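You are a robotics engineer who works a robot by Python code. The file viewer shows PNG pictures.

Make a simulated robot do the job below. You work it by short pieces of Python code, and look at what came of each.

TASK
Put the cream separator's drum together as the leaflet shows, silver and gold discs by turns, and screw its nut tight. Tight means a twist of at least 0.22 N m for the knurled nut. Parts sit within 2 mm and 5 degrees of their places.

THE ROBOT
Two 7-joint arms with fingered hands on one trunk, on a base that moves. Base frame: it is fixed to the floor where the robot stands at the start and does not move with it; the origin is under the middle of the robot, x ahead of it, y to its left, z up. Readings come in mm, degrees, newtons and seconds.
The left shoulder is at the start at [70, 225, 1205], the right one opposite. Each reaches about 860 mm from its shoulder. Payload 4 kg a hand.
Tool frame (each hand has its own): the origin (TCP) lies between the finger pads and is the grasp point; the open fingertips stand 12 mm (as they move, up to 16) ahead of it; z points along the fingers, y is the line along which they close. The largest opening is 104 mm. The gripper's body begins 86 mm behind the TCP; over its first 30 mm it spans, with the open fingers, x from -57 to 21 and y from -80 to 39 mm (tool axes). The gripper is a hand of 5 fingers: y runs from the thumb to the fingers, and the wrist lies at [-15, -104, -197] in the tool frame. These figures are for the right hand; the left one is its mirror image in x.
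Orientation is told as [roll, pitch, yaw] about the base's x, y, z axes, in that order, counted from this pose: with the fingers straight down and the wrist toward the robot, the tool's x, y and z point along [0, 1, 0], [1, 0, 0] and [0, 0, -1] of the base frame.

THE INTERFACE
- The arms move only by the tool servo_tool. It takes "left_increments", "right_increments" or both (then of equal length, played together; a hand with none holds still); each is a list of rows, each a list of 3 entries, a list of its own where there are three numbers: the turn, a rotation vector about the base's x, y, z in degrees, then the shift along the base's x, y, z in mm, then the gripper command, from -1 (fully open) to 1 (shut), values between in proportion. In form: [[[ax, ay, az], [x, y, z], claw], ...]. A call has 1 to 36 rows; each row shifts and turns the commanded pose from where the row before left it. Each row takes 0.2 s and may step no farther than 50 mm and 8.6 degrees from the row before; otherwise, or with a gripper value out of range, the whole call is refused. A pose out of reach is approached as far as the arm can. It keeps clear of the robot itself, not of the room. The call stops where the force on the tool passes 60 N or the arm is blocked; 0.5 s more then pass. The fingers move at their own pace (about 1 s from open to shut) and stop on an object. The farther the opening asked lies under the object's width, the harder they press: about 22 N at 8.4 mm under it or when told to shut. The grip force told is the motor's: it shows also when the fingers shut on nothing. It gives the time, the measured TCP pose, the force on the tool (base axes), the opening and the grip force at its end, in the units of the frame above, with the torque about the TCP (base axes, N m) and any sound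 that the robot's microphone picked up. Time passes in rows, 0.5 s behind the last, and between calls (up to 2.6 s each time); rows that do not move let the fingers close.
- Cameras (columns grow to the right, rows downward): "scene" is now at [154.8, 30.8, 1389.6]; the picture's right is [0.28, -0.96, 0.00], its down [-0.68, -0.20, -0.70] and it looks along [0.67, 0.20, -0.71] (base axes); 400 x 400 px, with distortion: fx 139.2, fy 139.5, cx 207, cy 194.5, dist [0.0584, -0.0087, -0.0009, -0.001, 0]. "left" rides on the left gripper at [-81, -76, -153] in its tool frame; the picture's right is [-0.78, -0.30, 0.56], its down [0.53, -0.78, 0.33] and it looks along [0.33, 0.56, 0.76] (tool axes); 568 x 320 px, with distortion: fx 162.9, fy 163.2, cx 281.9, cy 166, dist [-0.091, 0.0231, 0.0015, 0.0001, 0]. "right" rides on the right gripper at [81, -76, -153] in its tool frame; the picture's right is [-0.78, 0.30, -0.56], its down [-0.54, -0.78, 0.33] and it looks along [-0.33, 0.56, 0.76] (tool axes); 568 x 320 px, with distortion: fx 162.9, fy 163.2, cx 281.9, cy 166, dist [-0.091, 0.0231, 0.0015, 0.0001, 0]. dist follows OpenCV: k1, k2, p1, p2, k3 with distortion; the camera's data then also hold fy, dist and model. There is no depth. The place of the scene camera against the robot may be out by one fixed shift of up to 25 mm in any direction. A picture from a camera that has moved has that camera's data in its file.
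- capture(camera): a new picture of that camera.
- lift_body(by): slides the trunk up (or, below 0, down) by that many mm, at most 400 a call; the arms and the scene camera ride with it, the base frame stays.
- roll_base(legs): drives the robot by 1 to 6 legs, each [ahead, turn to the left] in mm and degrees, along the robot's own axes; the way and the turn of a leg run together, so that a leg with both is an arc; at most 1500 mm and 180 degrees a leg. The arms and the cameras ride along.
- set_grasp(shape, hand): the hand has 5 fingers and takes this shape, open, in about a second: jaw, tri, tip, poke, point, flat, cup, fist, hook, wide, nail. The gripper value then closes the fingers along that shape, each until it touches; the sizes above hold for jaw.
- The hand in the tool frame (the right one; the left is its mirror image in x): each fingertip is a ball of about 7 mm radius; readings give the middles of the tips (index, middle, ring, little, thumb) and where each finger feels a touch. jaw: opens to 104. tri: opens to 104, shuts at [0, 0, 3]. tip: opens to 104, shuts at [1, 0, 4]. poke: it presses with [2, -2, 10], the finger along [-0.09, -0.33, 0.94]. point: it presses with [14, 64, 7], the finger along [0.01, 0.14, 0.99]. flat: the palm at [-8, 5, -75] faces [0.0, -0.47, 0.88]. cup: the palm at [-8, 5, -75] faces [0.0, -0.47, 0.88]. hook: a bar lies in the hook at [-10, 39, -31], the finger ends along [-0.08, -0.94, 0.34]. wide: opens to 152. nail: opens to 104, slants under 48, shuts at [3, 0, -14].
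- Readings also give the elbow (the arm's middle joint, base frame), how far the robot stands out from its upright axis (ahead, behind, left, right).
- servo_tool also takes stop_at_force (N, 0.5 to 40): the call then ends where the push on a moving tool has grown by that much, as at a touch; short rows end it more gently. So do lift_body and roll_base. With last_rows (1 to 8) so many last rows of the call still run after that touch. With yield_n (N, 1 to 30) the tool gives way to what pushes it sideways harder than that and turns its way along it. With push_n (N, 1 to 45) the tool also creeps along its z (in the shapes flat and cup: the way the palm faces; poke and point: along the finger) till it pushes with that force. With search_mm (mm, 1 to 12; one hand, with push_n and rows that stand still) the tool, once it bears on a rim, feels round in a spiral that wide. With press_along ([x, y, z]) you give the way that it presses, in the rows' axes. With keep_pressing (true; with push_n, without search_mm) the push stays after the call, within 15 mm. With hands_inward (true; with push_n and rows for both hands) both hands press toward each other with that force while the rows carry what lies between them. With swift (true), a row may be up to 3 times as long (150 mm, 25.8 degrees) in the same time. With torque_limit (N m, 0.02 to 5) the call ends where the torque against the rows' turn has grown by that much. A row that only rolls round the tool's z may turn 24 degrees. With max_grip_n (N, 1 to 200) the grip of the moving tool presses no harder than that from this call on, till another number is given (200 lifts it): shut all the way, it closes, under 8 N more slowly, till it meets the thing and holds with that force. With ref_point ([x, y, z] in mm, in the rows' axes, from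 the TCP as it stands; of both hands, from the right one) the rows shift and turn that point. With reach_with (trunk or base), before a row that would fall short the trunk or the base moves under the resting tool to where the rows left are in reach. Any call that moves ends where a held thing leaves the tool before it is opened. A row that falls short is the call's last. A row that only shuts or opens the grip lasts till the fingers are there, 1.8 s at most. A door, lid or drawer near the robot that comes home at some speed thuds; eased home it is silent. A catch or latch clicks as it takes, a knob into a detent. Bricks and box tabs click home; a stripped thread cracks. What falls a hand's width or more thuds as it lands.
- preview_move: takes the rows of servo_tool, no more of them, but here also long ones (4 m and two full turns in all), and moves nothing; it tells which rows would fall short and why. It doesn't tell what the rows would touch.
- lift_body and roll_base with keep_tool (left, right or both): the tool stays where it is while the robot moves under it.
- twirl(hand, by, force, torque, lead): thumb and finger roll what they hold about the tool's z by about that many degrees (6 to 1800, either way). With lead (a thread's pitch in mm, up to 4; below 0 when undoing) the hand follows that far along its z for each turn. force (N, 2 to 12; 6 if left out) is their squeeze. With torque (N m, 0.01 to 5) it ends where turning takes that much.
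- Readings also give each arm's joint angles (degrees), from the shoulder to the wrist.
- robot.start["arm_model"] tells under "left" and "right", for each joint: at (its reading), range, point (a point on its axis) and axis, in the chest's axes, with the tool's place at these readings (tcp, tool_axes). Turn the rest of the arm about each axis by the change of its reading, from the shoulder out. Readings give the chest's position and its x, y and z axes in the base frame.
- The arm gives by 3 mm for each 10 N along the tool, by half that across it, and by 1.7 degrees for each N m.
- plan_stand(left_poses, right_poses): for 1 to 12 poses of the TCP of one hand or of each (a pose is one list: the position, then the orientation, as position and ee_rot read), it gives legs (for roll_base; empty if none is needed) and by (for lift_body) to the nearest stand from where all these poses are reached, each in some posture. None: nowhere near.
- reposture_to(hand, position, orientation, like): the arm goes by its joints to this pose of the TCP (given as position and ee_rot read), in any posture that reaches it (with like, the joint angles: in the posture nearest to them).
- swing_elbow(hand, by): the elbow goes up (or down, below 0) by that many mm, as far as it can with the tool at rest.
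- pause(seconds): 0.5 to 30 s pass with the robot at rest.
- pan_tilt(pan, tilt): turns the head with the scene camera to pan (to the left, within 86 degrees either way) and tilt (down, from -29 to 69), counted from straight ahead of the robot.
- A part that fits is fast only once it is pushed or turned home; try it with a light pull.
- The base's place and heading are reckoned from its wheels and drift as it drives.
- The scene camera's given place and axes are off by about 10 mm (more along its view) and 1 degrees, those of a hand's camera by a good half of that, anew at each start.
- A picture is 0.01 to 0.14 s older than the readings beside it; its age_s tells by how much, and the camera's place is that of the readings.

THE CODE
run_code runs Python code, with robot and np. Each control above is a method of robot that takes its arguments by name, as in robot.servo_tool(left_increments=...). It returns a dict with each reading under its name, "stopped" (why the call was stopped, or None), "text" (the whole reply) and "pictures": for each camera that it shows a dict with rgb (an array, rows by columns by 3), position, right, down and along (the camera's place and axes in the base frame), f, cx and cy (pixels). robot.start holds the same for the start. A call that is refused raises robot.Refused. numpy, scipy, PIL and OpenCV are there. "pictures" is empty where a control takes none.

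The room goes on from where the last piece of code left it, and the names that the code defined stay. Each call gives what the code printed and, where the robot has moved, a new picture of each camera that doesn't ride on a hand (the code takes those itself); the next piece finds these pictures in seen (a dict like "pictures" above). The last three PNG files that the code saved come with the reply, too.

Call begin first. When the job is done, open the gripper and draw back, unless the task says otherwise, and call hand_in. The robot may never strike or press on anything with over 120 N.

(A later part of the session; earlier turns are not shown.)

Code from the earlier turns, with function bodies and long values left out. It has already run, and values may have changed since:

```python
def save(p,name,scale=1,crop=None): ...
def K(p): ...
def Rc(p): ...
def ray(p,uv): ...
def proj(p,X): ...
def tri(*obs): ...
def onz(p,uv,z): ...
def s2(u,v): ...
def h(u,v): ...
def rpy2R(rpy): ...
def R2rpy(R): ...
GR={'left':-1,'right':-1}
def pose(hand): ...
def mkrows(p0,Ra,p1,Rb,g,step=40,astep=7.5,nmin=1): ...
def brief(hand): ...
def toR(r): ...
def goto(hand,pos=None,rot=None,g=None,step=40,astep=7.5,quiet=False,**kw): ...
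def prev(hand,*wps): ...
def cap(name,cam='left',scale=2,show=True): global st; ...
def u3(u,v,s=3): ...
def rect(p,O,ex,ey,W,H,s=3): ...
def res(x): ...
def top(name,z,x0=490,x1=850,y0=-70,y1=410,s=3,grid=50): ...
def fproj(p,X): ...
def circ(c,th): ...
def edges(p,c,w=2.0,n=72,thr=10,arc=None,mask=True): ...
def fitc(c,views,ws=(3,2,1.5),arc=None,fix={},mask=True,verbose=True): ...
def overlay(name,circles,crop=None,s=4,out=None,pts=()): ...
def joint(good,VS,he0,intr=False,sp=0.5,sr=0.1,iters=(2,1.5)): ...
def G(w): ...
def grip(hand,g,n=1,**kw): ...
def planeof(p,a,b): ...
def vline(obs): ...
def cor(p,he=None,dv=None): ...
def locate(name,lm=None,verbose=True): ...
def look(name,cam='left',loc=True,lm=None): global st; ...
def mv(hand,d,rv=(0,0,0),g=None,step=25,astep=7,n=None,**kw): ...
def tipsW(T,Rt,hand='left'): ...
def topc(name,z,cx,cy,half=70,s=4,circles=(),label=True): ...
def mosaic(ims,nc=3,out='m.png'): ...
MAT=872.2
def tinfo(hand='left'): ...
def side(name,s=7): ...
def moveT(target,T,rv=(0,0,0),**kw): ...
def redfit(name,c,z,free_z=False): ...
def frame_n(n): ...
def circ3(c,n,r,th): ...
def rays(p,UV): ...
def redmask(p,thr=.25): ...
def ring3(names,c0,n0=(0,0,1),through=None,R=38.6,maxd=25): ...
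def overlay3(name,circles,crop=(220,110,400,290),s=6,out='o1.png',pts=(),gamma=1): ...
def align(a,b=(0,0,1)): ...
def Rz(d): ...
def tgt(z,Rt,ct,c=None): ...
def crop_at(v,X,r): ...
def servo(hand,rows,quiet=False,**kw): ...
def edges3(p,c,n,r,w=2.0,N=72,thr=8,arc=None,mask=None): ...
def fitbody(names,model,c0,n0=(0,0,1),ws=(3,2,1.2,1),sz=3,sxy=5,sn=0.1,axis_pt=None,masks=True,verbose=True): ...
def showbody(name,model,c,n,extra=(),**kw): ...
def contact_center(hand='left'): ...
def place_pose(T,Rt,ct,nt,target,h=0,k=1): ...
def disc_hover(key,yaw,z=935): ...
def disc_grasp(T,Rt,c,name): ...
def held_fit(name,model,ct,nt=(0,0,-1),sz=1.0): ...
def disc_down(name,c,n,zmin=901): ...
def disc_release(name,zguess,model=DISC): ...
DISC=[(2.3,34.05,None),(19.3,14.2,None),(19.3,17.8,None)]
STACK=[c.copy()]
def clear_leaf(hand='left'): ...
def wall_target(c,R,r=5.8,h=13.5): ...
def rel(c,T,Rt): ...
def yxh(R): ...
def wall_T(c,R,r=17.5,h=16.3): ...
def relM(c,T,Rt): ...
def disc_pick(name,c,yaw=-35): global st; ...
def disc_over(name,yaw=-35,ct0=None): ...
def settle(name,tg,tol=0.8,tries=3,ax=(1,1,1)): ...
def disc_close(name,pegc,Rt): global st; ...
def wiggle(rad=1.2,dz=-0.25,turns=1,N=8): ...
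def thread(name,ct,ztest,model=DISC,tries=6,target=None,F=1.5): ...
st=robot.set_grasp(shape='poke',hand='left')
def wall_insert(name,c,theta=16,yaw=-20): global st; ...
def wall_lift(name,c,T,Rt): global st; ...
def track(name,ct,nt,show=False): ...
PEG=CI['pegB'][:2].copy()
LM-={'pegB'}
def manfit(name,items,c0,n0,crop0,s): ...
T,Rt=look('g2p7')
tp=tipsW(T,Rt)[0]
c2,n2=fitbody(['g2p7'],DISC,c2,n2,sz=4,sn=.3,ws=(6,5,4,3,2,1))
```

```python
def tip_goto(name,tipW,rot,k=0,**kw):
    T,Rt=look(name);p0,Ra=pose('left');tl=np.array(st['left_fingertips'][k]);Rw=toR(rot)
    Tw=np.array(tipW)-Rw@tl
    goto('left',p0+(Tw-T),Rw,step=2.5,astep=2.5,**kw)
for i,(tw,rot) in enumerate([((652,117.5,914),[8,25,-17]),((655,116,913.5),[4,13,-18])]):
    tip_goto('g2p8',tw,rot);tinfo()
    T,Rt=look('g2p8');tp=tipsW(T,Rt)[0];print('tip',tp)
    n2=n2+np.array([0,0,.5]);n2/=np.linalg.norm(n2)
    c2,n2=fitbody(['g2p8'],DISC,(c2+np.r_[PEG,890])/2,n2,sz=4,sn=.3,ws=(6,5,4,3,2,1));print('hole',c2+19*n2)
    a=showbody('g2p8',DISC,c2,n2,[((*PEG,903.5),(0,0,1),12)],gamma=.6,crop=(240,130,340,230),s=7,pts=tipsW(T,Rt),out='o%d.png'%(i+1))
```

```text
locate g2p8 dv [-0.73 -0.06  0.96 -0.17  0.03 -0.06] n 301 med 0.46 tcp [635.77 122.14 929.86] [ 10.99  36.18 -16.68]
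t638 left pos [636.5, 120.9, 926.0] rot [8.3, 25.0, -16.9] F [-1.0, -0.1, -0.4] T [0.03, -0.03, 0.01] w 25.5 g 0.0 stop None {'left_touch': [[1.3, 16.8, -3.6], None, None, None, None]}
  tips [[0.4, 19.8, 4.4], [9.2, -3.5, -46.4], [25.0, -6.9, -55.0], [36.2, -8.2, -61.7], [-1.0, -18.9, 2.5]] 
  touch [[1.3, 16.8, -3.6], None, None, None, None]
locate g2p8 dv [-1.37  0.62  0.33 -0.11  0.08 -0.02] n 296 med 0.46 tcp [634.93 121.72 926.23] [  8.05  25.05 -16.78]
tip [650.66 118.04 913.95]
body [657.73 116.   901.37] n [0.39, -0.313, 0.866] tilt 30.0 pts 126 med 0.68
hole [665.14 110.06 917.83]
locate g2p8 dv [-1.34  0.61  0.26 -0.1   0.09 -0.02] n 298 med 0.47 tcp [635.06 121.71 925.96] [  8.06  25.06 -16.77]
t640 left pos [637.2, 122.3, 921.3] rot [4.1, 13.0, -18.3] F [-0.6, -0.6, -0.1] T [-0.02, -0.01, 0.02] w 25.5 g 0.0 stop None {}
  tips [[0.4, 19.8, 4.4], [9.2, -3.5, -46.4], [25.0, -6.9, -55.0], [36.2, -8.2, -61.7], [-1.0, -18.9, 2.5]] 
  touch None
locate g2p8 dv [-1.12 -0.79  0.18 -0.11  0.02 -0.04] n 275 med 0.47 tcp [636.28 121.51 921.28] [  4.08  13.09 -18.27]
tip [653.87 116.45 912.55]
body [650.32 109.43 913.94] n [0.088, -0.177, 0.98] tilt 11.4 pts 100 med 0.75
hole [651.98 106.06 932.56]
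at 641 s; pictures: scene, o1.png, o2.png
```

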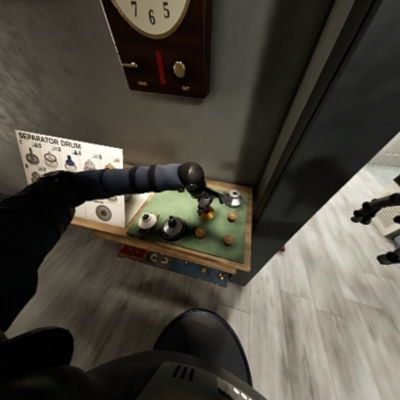

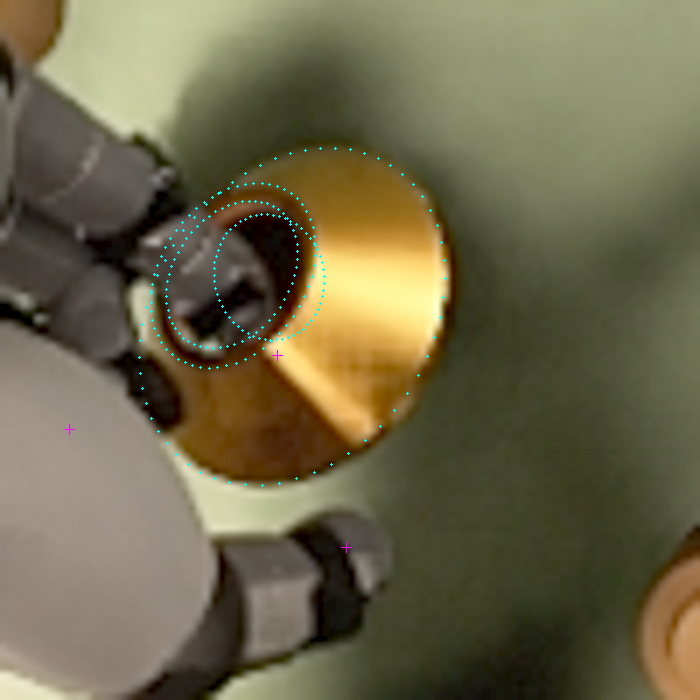

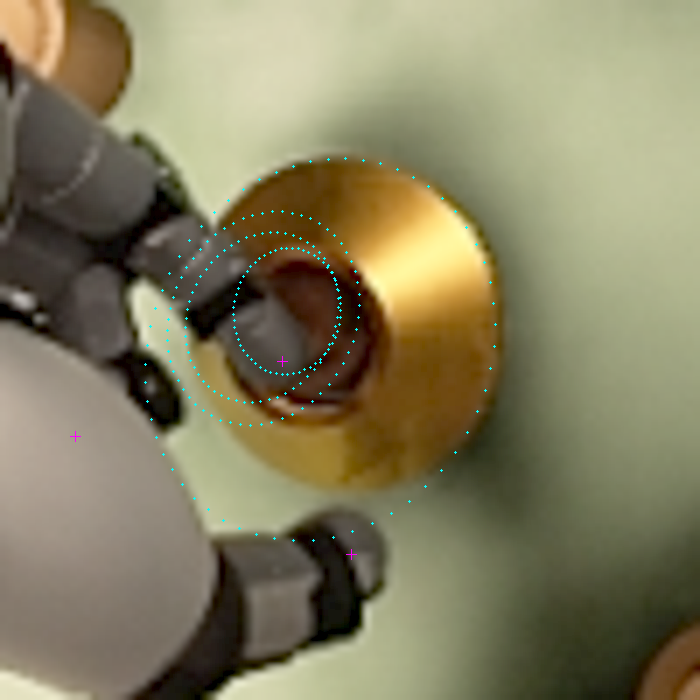

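```python
mv('left',[0,0,40],step=5,quiet=True);brief('left')
T,Rt=look('g2p9')
goto('left',[660,130,985],[0,0,-35],quiet=True,step=15,astep=5);T,Rt=look('g2p10')
for n0 in [(0,0,1),(-.3,.1,1)]:
    c2,n2=fitbody(['g2p9','g2p10'],DISC,(660,113,887),n0,sz=4,sn=.3,ws=(7,6,5,4,3,2,1));print('hole',c2+19*n2)
mosaic([showbody(v,DISC,c2,n2,crop=crop_at(v,(*PEG,895),45),s=7,out=None,gamma=.7) for v in ['g2p9','g2p10']],2)
```

```text
t643 left pos [638.9, 122.6, 962.3] rot [4.2, 13.1, -18.2] F [-0.1, -0.1, 0.4] T [0.01, -0.01, 0.0] w 25.5 g 0.0 stop None {}
locate g2p9 dv [-0.31 -0.02  0.62 -0.06  0.03  0.03] n 297 med 0.47 tcp [638.79 122.58 962.82] [  4.13  13.11 -18.18]
locate g2p10 dv [-0.16  1.13  0.6  -0.    0.08  0.04] n 249 med 0.39 tcp [658.64 131.23 984.5 ] [ -0.55   0.17 -34.86]
body [662.64 112.53 883.76] n [-0.204, 0.059, 0.977] tilt 12.2 pts 301 med 0.34
hole [658.77 113.66 902.32]
body [662.64 112.53 883.76] n [-0.204, 0.059, 0.977] tilt 12.3 pts 301 med 0.34
hole [658.76 113.65 902.32]
at 645 s; pictures: scene, m.png
```

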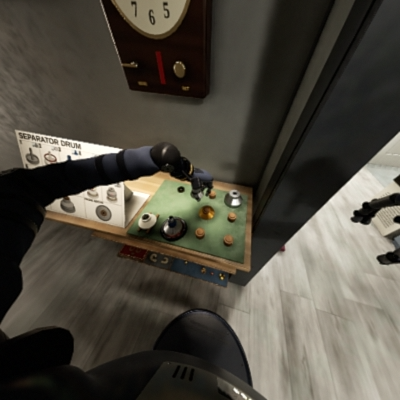

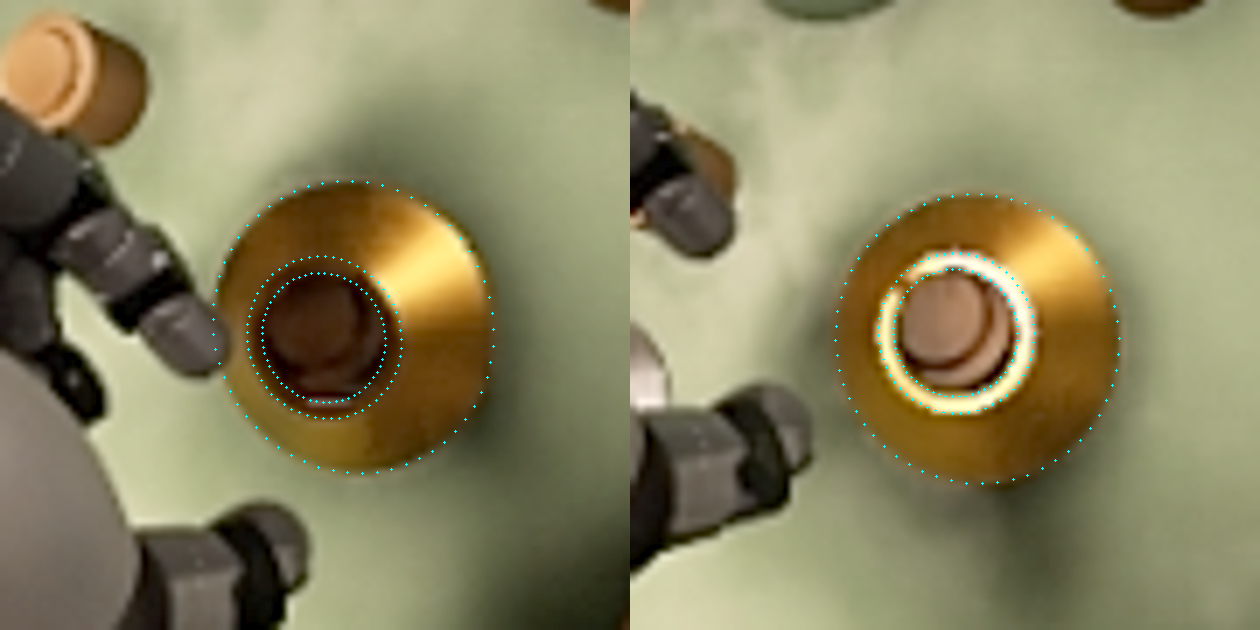

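```python
GC,GN=c2.copy(),n2.copy()
st=robot.set_grasp(shape='tri',hand='left');GR['left']=-1
grip('left',G(80))
def Rfrom(n,yaw):
    z=-np.array(n)/np.linalg.norm(n);y=np.array([np.cos(np.radians(yaw)),np.sin(np.radians(yaw)),0]);y=y-z*(y@z);y/=np.linalg.norm(y);return np.c_[np.cross(y,z),y,z]
for yw in (-45,-55,-65,-75):
    goto('left',GC+GN*70,Rfrom(GN,yw),step=15,astep=5,quiet=True);print(yw,clear_leaf(),st['left_elbow'],st['left_joint angles'])
    if clear_leaf()<85: break
```

```text
-45 171 [399.4, 486.8, 1108.8] [60.9, 55.3, -71.3, 123.8, 49.2, -51.6, 25.0]
-55 165 [401.5, 487.6, 1120.9] [63.6, 56.0, -73.2, 121.1, 59.8, -47.4, 9.7]
-65 156 [406.7, 485.8, 1129.9] [67.9, 55.9, -76.6, 117.3, 73.0, -45.3, -7.3]
-75 149 [409.9, 483.7, 1133.3] [69.0, 54.8, -76.6, 113.8, 84.1, -47.1, -24.6]
at 651 s; pictures: scene
```

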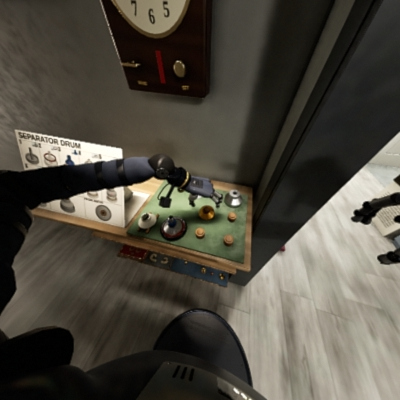

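```python
Rw=Rfrom(GN,-75)
goto('left',GC+GN*30,Rw,step=8,quiet=True,stop_at_force=2)
T,Rt=look('g2q1')
GC,GN=fitbody(['g2p9','g2p10','g2q1'],DISC,GC,GN,sz=4,sn=.3,ws=(2,1))
tg=GC+GN*1.8-Rt@[0,-0.3,3.3];print(tg)
moveT(tg+GN*3,T,n=12,stop_at_force=1.5)
T,Rt=settle('g2q2',tg);brief('left');tinfo();print(tipsW(T,Rt))
c2,n2=fitbody(['g2q2'],DISC,GC,GN,sz=1,sn=.1,ws=(3,2,1));print(Rt.T@(c2-T),Rt.T@n2)
showbody('g2q2',DISC,c2,n2,gamma=.7,s=5,crop=(200,110,380,290),pts=tipsW(T,Rt))
```

```text
locate g2q1 dv [ 1.27  0.25  1.09 -0.03 -0.01  0.  ] n 250 med 0.43 tcp [658.37 114.45 914.49] [ 10.6   -6.03 -76.1 ]
body [662.39 112.37 884.25] n [-0.2, 0.061, 0.978] tilt 12.1 pts 438 med 0.40
[661.43 112.38 889.27]
t656 left pos [660.6, 112.7, 889.6] rot [10.6, -6.0, -76.1] F [-0.1, -0.6, -0.4] T [-0.03, -0.02, -0.04] w 77.3 g 0.2 stop None {}
locate g2q2 dv [-0.61  1.55  0.01  0.04 -0.01 -0.08] n 251 med 0.45 tcp [659.99 114.15 889.51] [ 10.62  -5.96 -76.18]
locate g2q2 dv [ 0.77  0.83 -1.25  0.02  0.01 -0.05] n 252 med 0.42 tcp [662.47 111.13 889.45] [ 10.6   -5.98 -76.15]
locate g2q2 dv [-0.91  0.45  0.44 -0.05  0.05 -0.05] n 256 med 0.42 tcp [659.99 111.95 891.14] [ 10.54  -6.04 -76.14]
locate g2q2 dv [ 0.19  0.55 -0.97  0.02  0.01  0.04] n 253 med 0.46 tcp [661.29 112.25 888.33] [ 10.7   -5.88 -75.96]
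t663 left pos [661.1, 111.7, 889.3] rot [10.7, -5.9, -76.0] F [-0.47, -0.47, 2.22] T [0.07, 0.05, 0.03] w 79.7 g 0.1 stop None {'left_touch': [None, None, None, None, [-4.2, -54.6, 10.4]]}
  tips [[-9.4, 46.8, 3.7], [8.0, 47.5, 4.3], [25.0, -6.9, -55.0], [36.2, -8.2, -61.7], [-0.3, -48.2, 3.4]] 
  touch [None, None, None, None, [-4.2, -54.6, 10.4]]
[[664.43  64.48 887.77]
 [681.22  68.24 890.47]
 [672.09 128.22 946.  ]
 [681.03 132.7  954.48]
 [650.07 158.51 880.02]]
body [662.12 112.36 884.28] n [-0.181, 0.063, 0.981] tilt 11.0 pts 116 med 0.46
[ 0.07 -0.33  4.12] [ 0.03 -0.   -1.  ]
at 663 s; pictures: scene, o1.png
```

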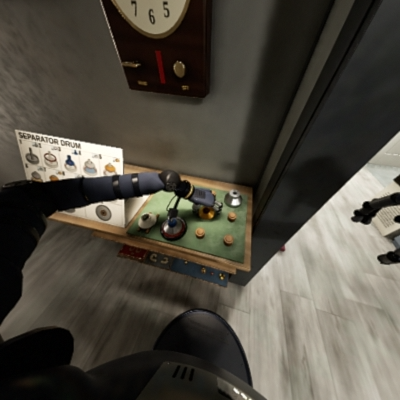

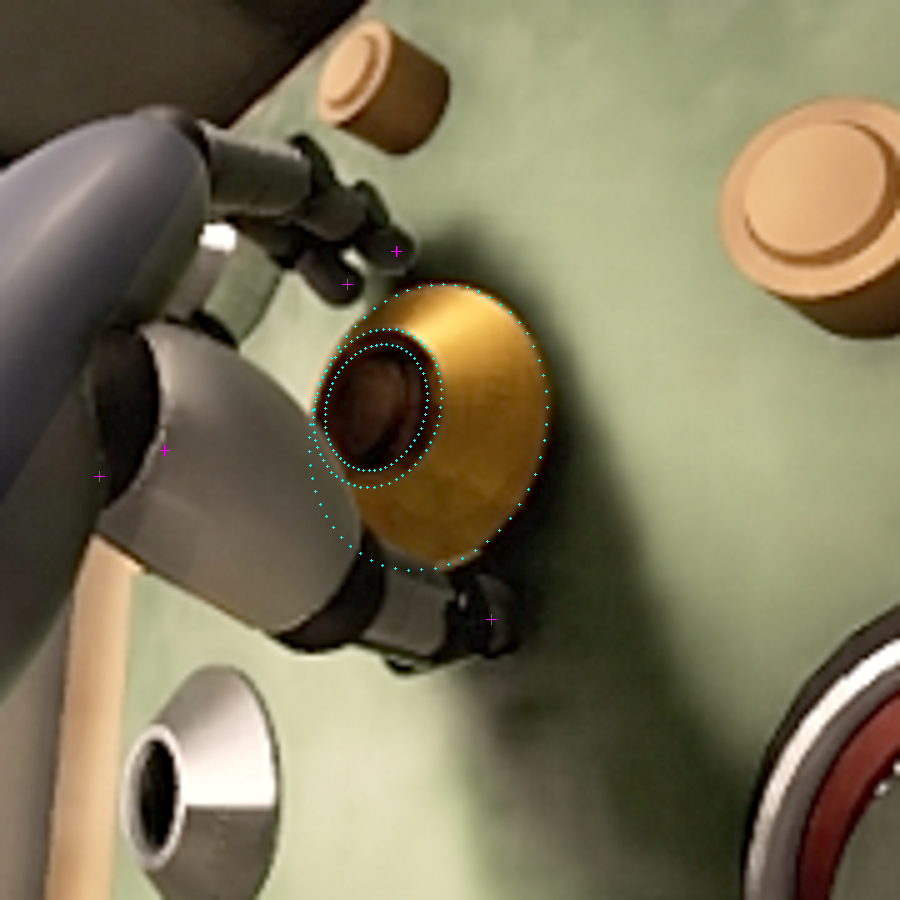

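```python
mv('left',[0,0,1.2],n=1,quiet=True)
grip('left',G(73),max_grip_n=6);brief('left');grip('left',G(56),max_grip_n=6)
T,Rt=look('g2q3');brief('left');tinfo()
t=st.get('left_touch')
if t is None or any(t[k] is None for k in (0,1,4)) : raise RuntimeError('not three contacts')
cc,_=contact_center();c,n=held_fit('g2q3',DISC,np.array([cc[0]/2,cc[1],4.3]))
mv('left',[0,0,12],n=6);tinfo()
T,Rt=look('g2q4');cc,_=contact_center();c,n=held_fit('g2q4',DISC,np.array([cc[0]/2,cc[1],4.3]))
showbody('g2q4',DISC,c,n,gamma=.7,s=5,crop=(200,110,380,290))
```

```text
t664 left pos [661.2, 111.9, 889.4] rot [10.7, -6.0, -76.1] F [0.01, 0.47, 0.54] T [0.04, 0.02, -0.02] w 69.6 g 0.0 stop None {}
locate g2q3 dv [-0.04  1.06 -0.49  0.03  0.03 -0.03] n 249 med 0.45 tcp [661.16 112.86 889.01] [ 10.68  -5.97 -76.12]
t666 left pos [661.2, 111.8, 889.5] rot [10.7, -6.0, -76.1] F [0.09, -0.05, -0.12] T [0.03, 0.01, -0.01] w 61.4 g 6.2 stop None {'left_touch': [[-6.5, 31.9, 4.1], [6.7, 32.8, 3.0], None, None, [0.4, -35.4, 3.3]]}
  tips [[-9.2, 37.1, 4.2], [8.5, 36.7, 3.6], [24.5, -8.0, -63.7], [36.2, -6.6, -67.9], [-0.4, -39.0, 3.5]] 
  touch [[-6.5, 31.9, 4.1], [6.7, 32.8, 3.0], None, None, [0.4, -35.4, 3.3]]
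body [662.83 112.25 883.94] n [-0.158, 0.054, 0.986] tilt 9.6 pts 118 med 0.38
   tool [0.5  0.45 5.33] [ 0.05  0.01 -1.  ]
t668 left pos [660.1, 111.2, 901.4] rot [10.7, -6.0, -76.1] F [-0.5, -0.1, 0.0] T [0.0, 0.02, 0.02] w 61.4 g 6.2 stop None {'left_touch': [[-6.6, 32.2, 3.5], [6.8, 32.7, 3.7], None, None, [-0.2, -33.5, 3.7]]}
  tips [[-9.2, 37.1, 4.2], [8.5, 36.7, 3.6], [24.7, -4.5, -66.5], [36.8, -4.7, -70.9], [-0.4, -39.0, 3.5]] 
  touch [[-6.6, 32.2, 3.5], [6.8, 32.7, 3.7], None, None, [-0.2, -33.5, 3.7]]
locate g2q4 dv [-0.01  0.58  0.52 -0.03  0.06 -0.02] n 255 med 0.42 tcp [660.19 111.88 902.02] [ 10.63  -6.02 -76.11]
body [662.36 111.77 896.98] n [-0.166, 0.036, 0.985] tilt 9.8 pts 114 med 0.64
   tool [1.11 0.1  5.37] [ 0.03  0.03 -1.  ]
at 668 s; pictures: scene, o1.png
```

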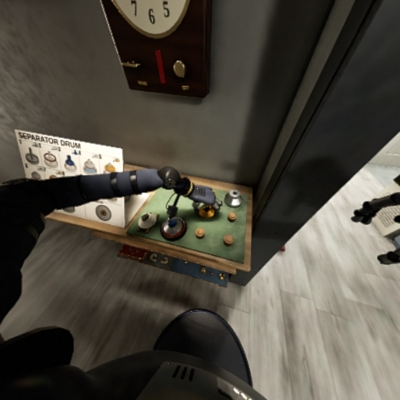

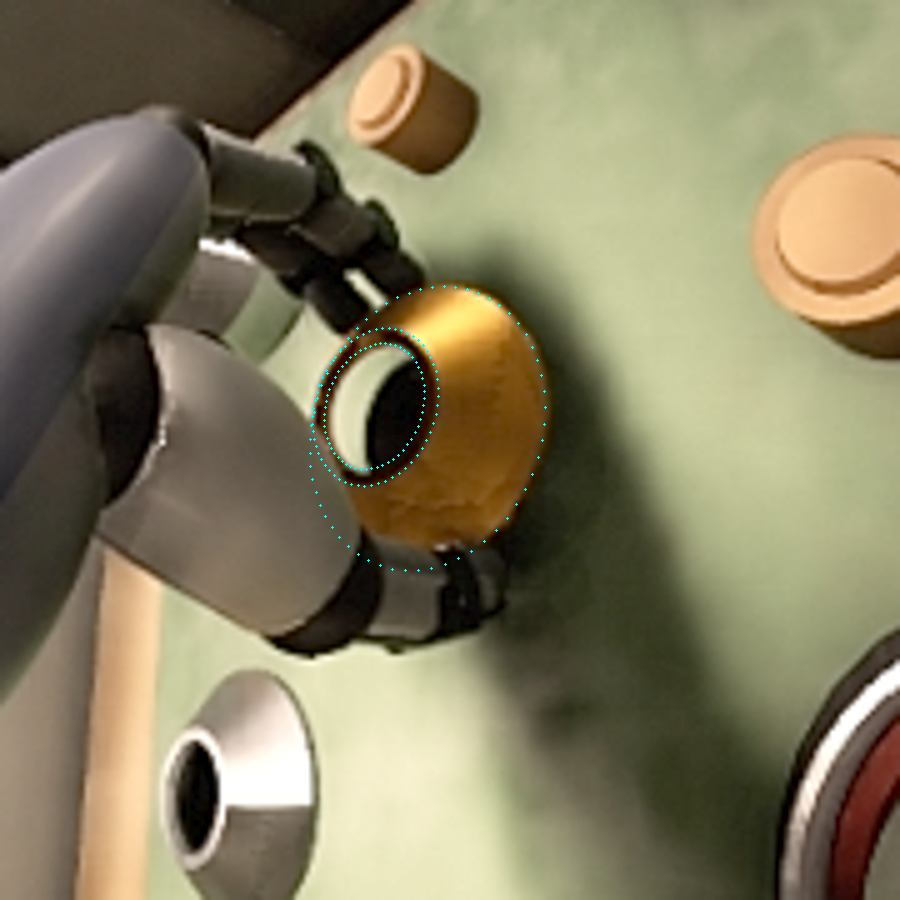

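```python
mv('left',[0,0,40],step=10,quiet=True)
goto('left',[660,125,950],[0,-0.6,-35],step=10,astep=5,quiet=True);tinfo()
T,Rt,c,n,cc=disc_over('g2r');brief('left')
```

```text
tips [[-9.2, 37.1, 4.2], [8.5, 36.7, 3.6], [24.7, -4.5, -66.5], [36.8, -4.7, -70.9], [-0.4, -39.0, 3.5]] 
  touch [[-6.5, 33.2, 3.3], [7.0, 32.1, 3.5], None, None, [0.0, -33.6, 2.7]]
locate g2ra dv [-0.14  0.38  0.7  -0.06 -0.07 -0.05] n 320 med 0.44 tcp [552.46 216.28 983.4 ] [  0.19  -0.59 -35.05]
contacts [-1.11  0.1   3.93]
body [554.6  216.54 978.34] n [0.016, 0.006, 1.0] tilt 1.0 pts 112 med 0.66
   tool [1.43 1.56 5.09] [ 0.02  0.02 -1.  ]
t678 left pos [556.2, 216.2, 929.1] rot [-0.2, -0.9, -35.0] F [0.3, 0.5, -0.3] T [0.0, -0.03, -0.02] w 61.7 g 6.1 stop None {'left_touch': [[-7.3, 31.6, 4.2], [6.9, 32.9, 4.5], None, None, [0.8, -34.2, 2.5]]}
locate g2rb dv [-0.54 -0.28 -1.66  0.    0.08 -0.02] n 313 med 0.42 tcp [555.66 215.92 927.14] [ -0.15  -0.83 -35.02]
body [556.74 217.16 923.07] n [0.004, 0.002, 1.0] tilt 0.2 pts 113 med 0.65
   tool [1.65 0.12 4.07] [ 0.    0.02 -1.  ]
by contacts [554.97 215.9  923.43] hole [556.81 217.19 941.07] blue [554.7  216.3  880.56]
t679 left pos [556.2, 216.2, 928.8] rot [-0.1, -0.9, -35.0] F [-0.16, 0.03, 0.15] T [-0.01, -0.03, 0.04] w 62.0 g 5.7 stop None {'left_touch': [[-7.1, 31.9, 4.1], [7.2, 31.7, 3.8], None, None, [-1.0, -33.8, 3.2]]}
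at 679 s; pictures: scene, o1.png
```

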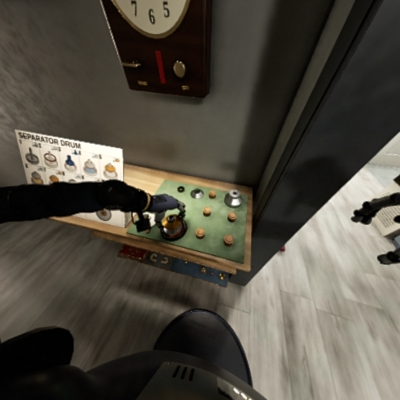

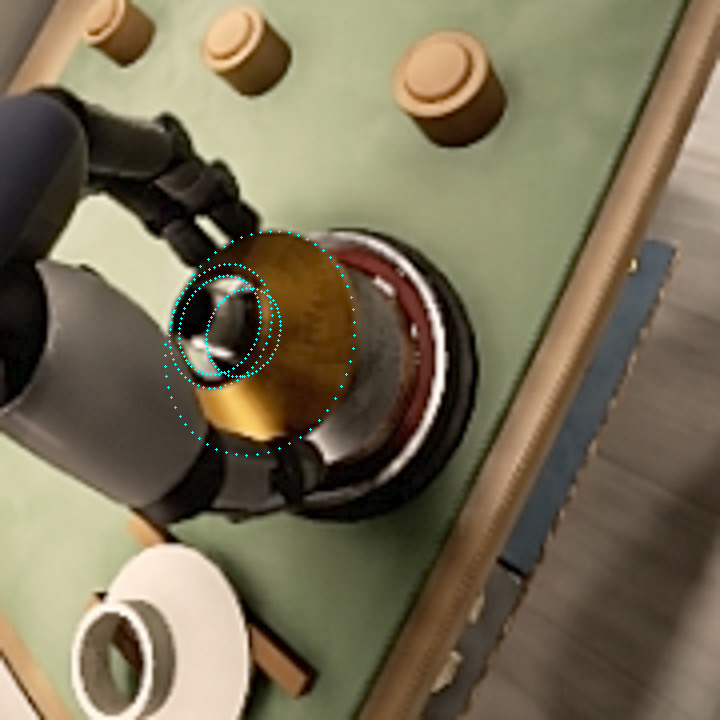

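```python
ct=np.array([0.5,0.1,4.3])
ok=thread('g2s',ct,914);print(ok);brief('left')
if ok:
    z=pose('left')[0][2];mv('left',[0,0,902-z],n=int(z-902),stop_at_force=1.5);tinfo()
T,Rt=look('g2t');brief('left');overlay3('g2t',[],gamma=.7)
```

```text
locate g2s dv [-0.55 -0.29 -1.67 -0.01  0.08 -0.03] n 318 med 0.42 tcp [555.55 215.91 927.13] [ -0.15  -0.84 -35.03]
   off [ 1.26 -0.09]
True
t683 left pos [553.0, 216.9, 917.1] rot [-0.1, -0.9, -35.0] F [-0.2, 0.3, -0.9] T [0.0, -0.02, -0.01] w 61.6 g 6.0 stop None {'left_touch': [[-6.6, 31.4, 3.5], [7.7, 33.3, 4.0], None, None, [0.4, -33.6, 2.8]]}
t687 left pos [553.3, 216.5, 905.1] rot [0.0, -0.8, -35.1] F [0.3, 0.7, 0.0] T [0.01, 0.02, 0.01] w 60.9 g 5.9 stop stopped in row 15 (left hand): the force on the tool changed by as much as was asked; the commanded pose now lies on the row's line, as far along as the tool got {'left_touch': [[-7.1, 32.3, 4.3], [7.1, 33.5, 4.9], None, None, [-0.4, -35.5, 3.8]]}
  tips [[-9.2, 37.1, 4.2], [8.5, 36.7, 3.6], [24.7, -4.5, -66.5], [36.8, -4.7, -70.9], [0.6, -39.6, 3.9]] 
  touch [[-7.1, 32.3, 4.3], [7.1, 33.5, 4.9], None, None, [-0.4, -35.5, 3.8]]
locate g2t dv [-0.7   0.06 -0.01 -0.06 -0.04 -0.02] n 314 med 0.41 tcp [552.6  216.56 905.19] [ -0.13  -0.96 -35.02]
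t687 left pos [553.3, 216.5, 905.2] rot [-0.1, -0.9, -35.0] F [0.21, 0.04, 0.35] T [0.0, 0.01, -0.02] w 60.9 g 6.0 stop None {'left_touch': [[-7.3, 32.6, 3.2], [7.1, 32.9, 4.6], None, None, [-1.2, -33.8, 3.7]]}
at 687 s; pictures: scene, o1.png
```

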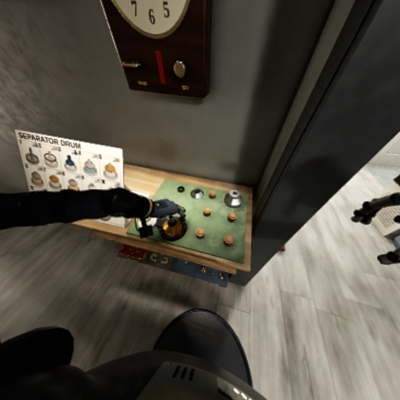

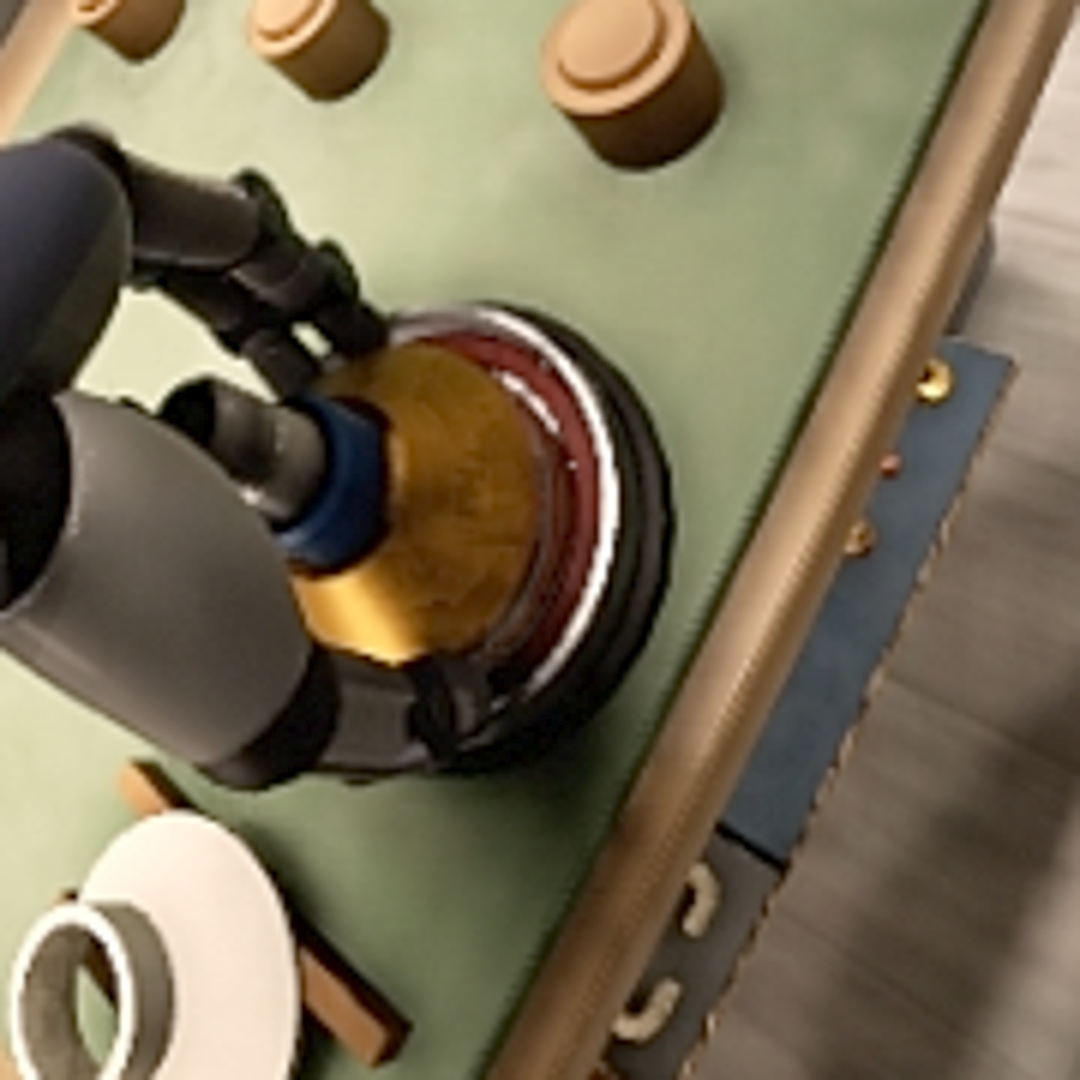

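```python
c,n=disc_release('g2u',897);STACK.append(('gold2',c,n));print(STACK)
```

```text
locate g2ua dv [-1.14  0.4   1.01  0.02  0.1  -0.04] n 330 med 0.44 tcp [551.36 217.8  985.51] [ -0.14  -0.81 -35.03]
locate g2ub dv [ 1.69  0.66 -0.14  0.13  0.05 -0.02] n 440 med 0.43 tcp [ 602.19  270.46 1000.36] [  0.21 -27.81 -20.17]
locate g2uc dv [ 1.35 -0.82  0.2   0.05  0.02 -0.13] n 438 med 0.42 tcp [ 642.55  274.28 1000.1 ] [  0.04  -0.17 -10.13]
body [554.78 216.33 897.93] n [-0.03, 0.009, 1.0] tilt 1.8 pts 373 med 0.73
[array([554.16, 215.66, 885.21]), array([553.99, 216.1 , 889.19]), array([554.39, 216.83, 892.88]), ('gold2', array([554.78, 216.33, 897.93]), array([-0.03,  0.01,  1.  ]))]
at 696 s; pictures: scene, m.png
```

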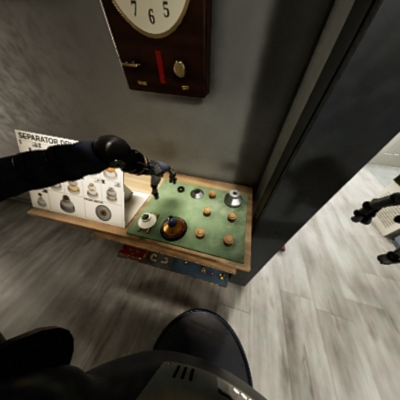

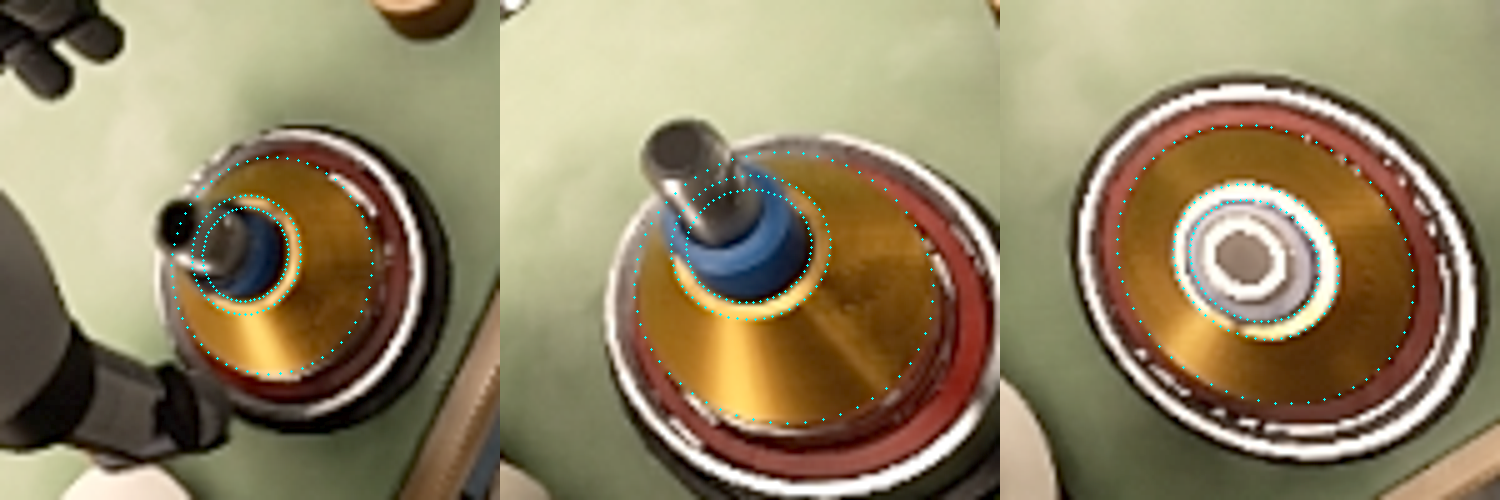

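```python
STACK[-1]=STACK[-1][1]
print(LM)
for k in ('silC','silChole'):
    if k in LM: LM.remove(k)
if 'pegB' not in LM: LM.append('pegB')
c=np.array([766.0,192.3,MAT])
T,Rt,c=wall_insert('s3a',c);print(clear_leaf(),st['left_joint angles'])
```

```text
{'peg2', 'pegA', 'peg1', 'silC', 'pegR', 'hoodtop', 'silChole', 'whiterim', 'rimi', 'rimo'}
Traceback (most recent call last):
  File "code128", line 5, in <module>
    if 'pegB' not in LM: LM.append('pegB')
                         ^^^^^^^^^
AttributeError: 'set' object has no attribute 'append'
at 696 s; pictures: none, as the robot has not moved
```

```python
LM.add('pegB');print(LM)
c=np.array([766.0,192.3,MAT])
T,Rt,c=wall_insert('s3a',c);print(clear_leaf(),st['left_joint angles'])
```

```text
{'peg2', 'pegA', 'peg1', 'pegB', 'pegR', 'hoodtop', 'whiterim', 'rimi', 'rimo'}
locate s3aa dv [-1.79  1.08  0.29  0.03 -0.11  0.06] n 209 med 0.83 tcp [754.51 196.68 910.69] [  0.17  15.91 -19.72]
body [766.09 192.01 872.04] n [0.0, -0.0, 1.0] tilt 0.0 pts 130 med 0.63
   M r 14.4 lat -0.0 h 35.3
locate s3ab dv [-0.92  1.01  0.24  0.08 -0.14  0.  ] n 189 med 0.68 tcp [752.68 196.51 897.64] [  0.13  15.89 -19.76]
   M r 16.1 lat -1.7 h 22.3
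locate s3ac dv [-2.    0.7   0.54  0.16 -0.05  0.06] n 170 med 0.71 tcp [751.2  199.8  891.04] [  0.27  16.01 -19.69]
   M r 18.7 lat 1.0 h 15.6
locate s3ad dv [-1.9   0.21  1.52  0.13 -0.04  0.14] n 169 med 0.69 tcp [749.   198.41 890.62] [  0.24  16.01 -19.63]
   M r 21.4 lat -0.9 h 15.2
   tip 0 r 7.8 lat -0.3 h 10.1
   tip 4 r 33.1 lat 0.0 h 19.3
t710 left pos [750.9, 198.2, 889.1] rot [0.1, 16.0, -19.8] F [0.45, -0.56, 0.76] T [0.02, -0.01, -0.01] w 9.0 g 0.0 stop None {'left_touch': [[-3.2, 14.5, 13.0], None, None, None, None]}
101 [69.0, 39.8, -74.2, 84.1, 65.7, -71.0, 23.5]
at 710 s; pictures: scene, o1.png
```

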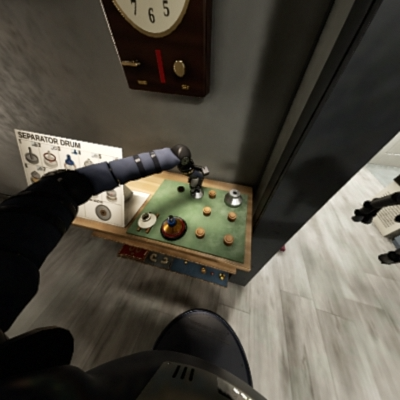

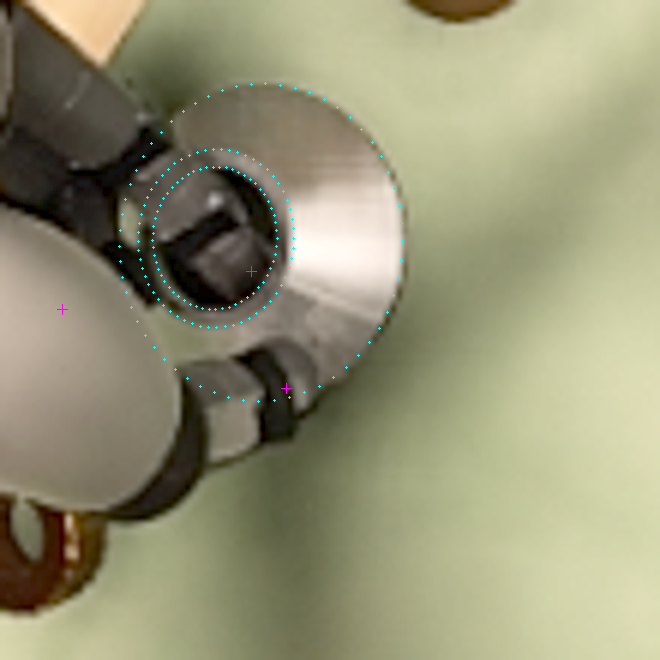

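```python
T,Rt,c2,n2,ct,nt=wall_lift('s3b',c,T,Rt);brief('left');print(clear_leaf(),st['left_joint angles'])
```

```text
t711 left pos [750.4, 198.5, 889.4] rot [0.0, 16.1, -19.7] F [-0.32, -0.05, 1.09] T [0.02, -0.01, -0.01] w 2.5 g 6.5 stop None {'left_touch': [[-2.5, 2.2, -3.2], None, None, None, [-1.0, -4.5, 4.0]]}
locate s3b dv [-1.44  0.35  0.39  0.06 -0.07  0.04] n 195 med 0.7 tcp [748.66 198.55 897.99] [  0.19  15.95 -19.74]
body [770.81 190.68 873.66] n [-0.01, 0.189, 0.982] tilt 10.9 pts 112 med 0.69
   in tool [ 0.01 29.29 16.93] [ 0.18 -0.34 -0.92] [[-1.6, 2.4, -1.5], None, None, None, [-1.1, -1.5, 2.5]]
locate s3b dv [-1.48  0.43  0.29  0.06 -0.07  0.04] n 196 med 0.71 tcp [748.62 198.63 897.79] [  0.18  15.95 -19.74]
body [775.38 185.87 878.56] n [-0.23, 0.344, 0.91] tilt 24.4 pts 116 med 0.68
   in tool [-3.01 33.64 10.38] [ 0.25 -0.57 -0.78] [[-1.1, 2.5, -1.0], None, None, None, [-1.0, -2.5, 2.8]]
locate s3b dv [-1.39 -0.07  1.3  -0.14 -0.11 -0.12] n 223 med 0.73 tcp [748.31 198.13 914.4 ] [ 17.16  34.76 -12.6 ]
body [769.5  192.01 887.43] n [-0.144, 0.051, 0.988] tilt 8.8 pts 108 med 0.61
   in tool [-4.12 33.46  8.78] [ 0.23 -0.69 -0.69] [[-0.7, 2.3, -1.1], None, None, None, [-1.3, -2.6, 3.4]]
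locate s3b dv [-1.34  1.22  0.18 -0.12 -0.03 -0.14] n 280 med 0.63 tcp [750.16 198.12 913.48] [ 18.85  43.54 -11.65]
body [766.72 192.2  888.61] n [0.101, -0.119, 0.988] tilt 9.0 pts 118 med 0.41
   in tool [-4.27 29.76  4.91] [ 0.17 -0.59 -0.79] [[-1.1, 1.8, -0.3], None, None, None, [-1.3, -2.6, 3.2]]
t720 left pos [751.5, 196.9, 913.3] rot [19.0, 43.6, -11.4] F [-0.2, 0.2, -0.44] T [0.0, -0.06, -0.03] w 0.0 g 6.3 stop None {'left_touch': [[-1.1, 1.8, -0.3], None, None, None, [-1.3, -2.6, 3.2]]}
160 [79.0, 17.1, -82.4, 53.8, 67.4, -98.1, 12.0]
at 720 s; pictures: scene, o1.png
```

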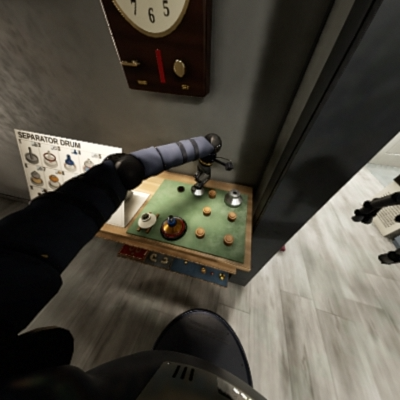

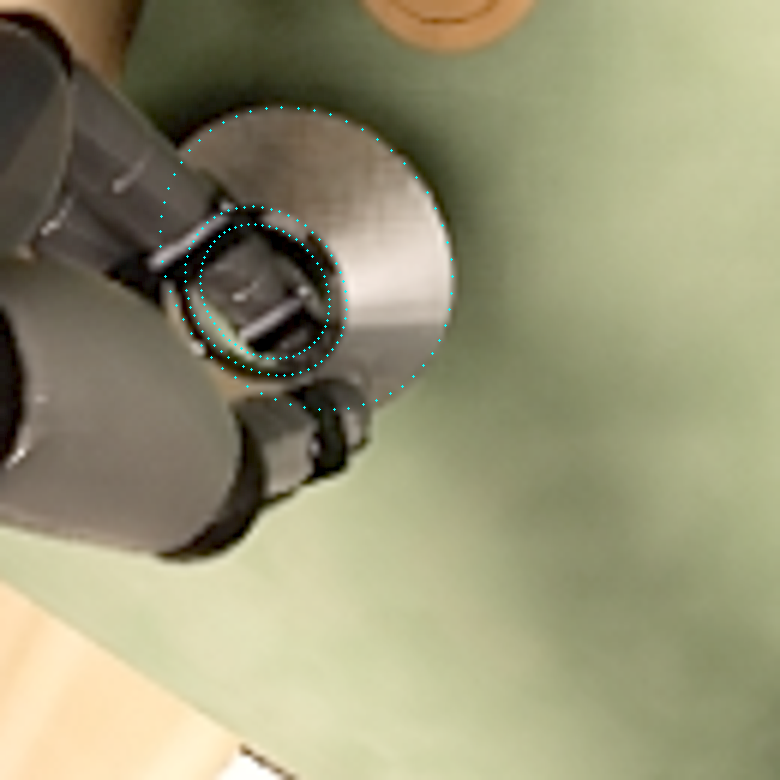

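```python
LM.discard('pegB')
mv('left',[0,0,30],step=8,quiet=True)
goto('left',[725,175,945],[12,36,-16],step=8,astep=3,quiet=True)
goto('left',[647,120,940],[12,36,-16],step=10,astep=3,quiet=True)
T,Rt=look('s3c');tinfo()
c2,n2=fitbody(['s3c'],DISC,T+Rt@[-3.5,27.5,2.5],Rt@nt,sz=1,sn=.2,ws=(4,3,2,1));print(Rt.T@(c2-T),Rt.T@n2)
showbody('s3c',DISC,c2,n2,[((*PEG,903.5),(0,0,1),11)],gamma=.6,crop=(220,120,380,280),s=6)
```

```text
locate s3c dv [-0.3  -0.47 -0.36 -0.16 -0.01 -0.07] n 297 med 0.48 tcp [647.7  120.03 937.24] [ 11.71  36.15 -16.18]
  tips [[-0.9, 5.3, 3.9], [8.7, -1.6, -59.2], [24.7, -4.6, -65.5], [37.0, -6.3, -71.0], [-1.2, -8.0, 3.2]] 
  touch [[-0.4, 1.8, -1.6], [6.1, 22.4, -24.5], None, None, [-2.1, -3.0, 3.0]]
body [663.97 111.92 919.86] n [-0.006, 0.018, 1.0] tilt 1.1 pts 107 med 0.53
[-3.89 24.7   2.75] [ 0.18 -0.6  -0.78]
at 726 s; pictures: scene, o1.png
```

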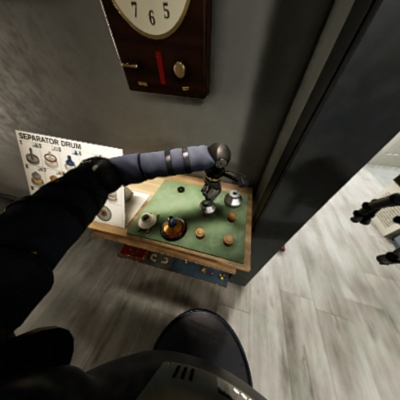

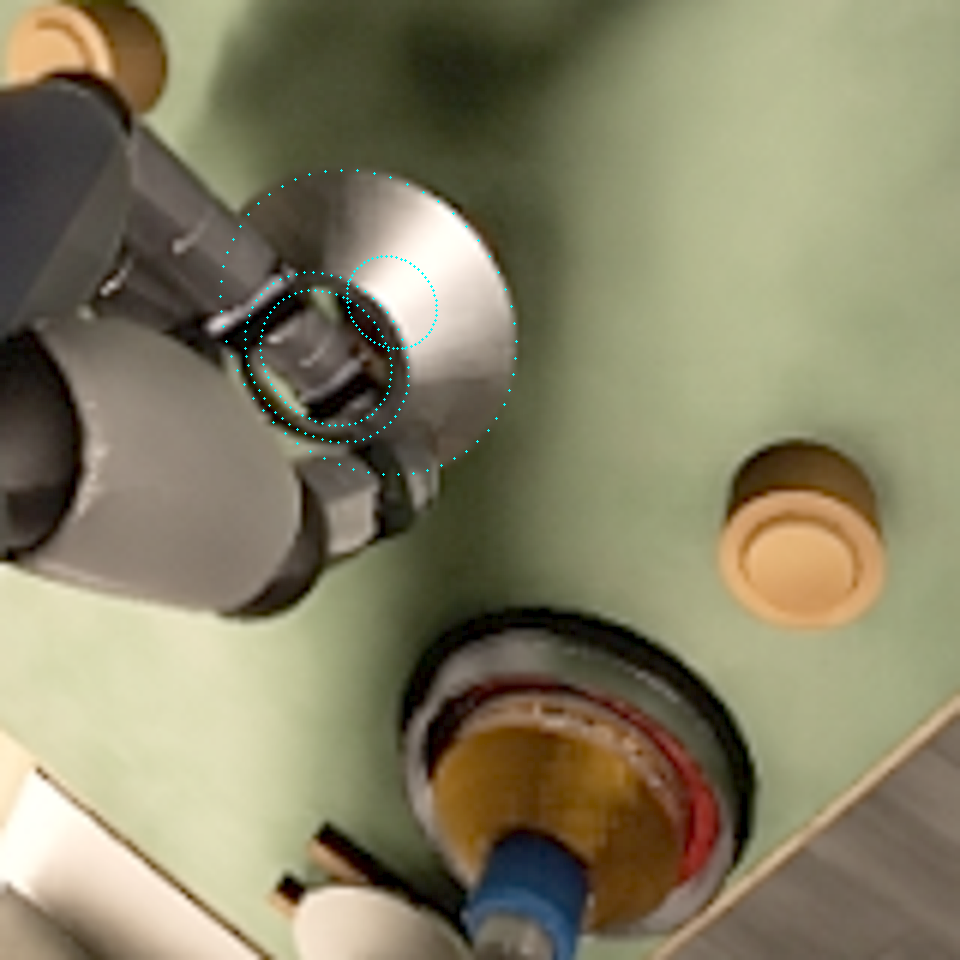

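```python
mv('left',[0,0,921-T[2]],n=14,stop_at_force=1.5)
T,Rt=look('s3d');print(tipsW(T,Rt)[0])
mv('left',[0,0,max(0,922.5-T[2])],n=1,quiet=True);grip('left',G(14));brief('left')
T,Rt=look('s3e');print(tipsW(T,Rt)[0])
a1=overlay3('s3e',[((*PEG,903.5),(0,0,1),11)],gamma=.6,crop=(240,130,340,230),s=7,out='o2.png')
mv('left',[0,0,max(0,927-T[2])],n=2,quiet=True);grip('left',G(25));brief('left');tinfo()
T,Rt=look('s3f');print(tipsW(T,Rt)[0])
c2,n2=fitbody(['s3f'],DISC,(*PEG,884),sz=2,sn=.1,ws=(4,3,2,1))
showbody('s3f',DISC,c2,n2,[((*PEG,903.5),(0,0,1),11)],gamma=.6,crop=(240,130,340,230),s=7)
```

```text
t729 left pos [646.7, 119.7, 922.7] rot [11.9, 36.2, -16.0] F [-0.1, -0.6, -0.1] T [0.03, 0.03, 0.0] w 0.0 g 5.8 stop None {'left_touch': [[-1.0, 2.5, -2.1], [6.0, 22.6, -24.1], None, None, [-2.3, -2.4, 2.1]]}
locate s3d dv [-1.    0.18  0.87 -0.15  0.06 -0.12] n 299 med 0.48 tcp [645.7  120.08 923.97] [ 11.7   36.22 -16.23]
[647.51 119.46 917.61]
t731 left pos [646.8, 119.9, 923.1] rot [11.9, 36.2, -16.0] F [-0.07, 0.13, -0.11] T [0.02, -0.01, 0.01] w 14.5 g 0.0 stop None {}
locate s3e dv [-1.08  0.18  0.8  -0.14  0.06 -0.09] n 301 med 0.48 tcp [645.62 120.08 923.9 ] [ 11.71  36.22 -16.2 ]
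[654.95 117.7  912.5 ]
t733 left pos [646.6, 120.5, 925.6] rot [11.9, 36.1, -16.0] F [0.15, 0.03, 0.2] T [0.02, -0.04, -0.03] w 23.0 g 0.0 stop None {}
  tips [[0.2, 18.4, 3.8], [8.5, -3.9, -47.4], [25.5, -6.6, -55.5], [36.1, -9.2, -61.9], [0.4, -20.2, 3.1]] 
  touch None
locate s3f dv [-0.74  0.67  0.96 -0.09  0.08 -0.06] n 303 med 0.47 tcp [645.86 121.17 926.56] [ 11.76  36.15 -16.14]
[658.32 118.58 912.74]
body [662.16 114.14 881.32] n [-0.175, 0.217, 0.96] tilt 16.2 pts 112 med 0.90
at 734 s; pictures: scene, o2.png, o1.png
```

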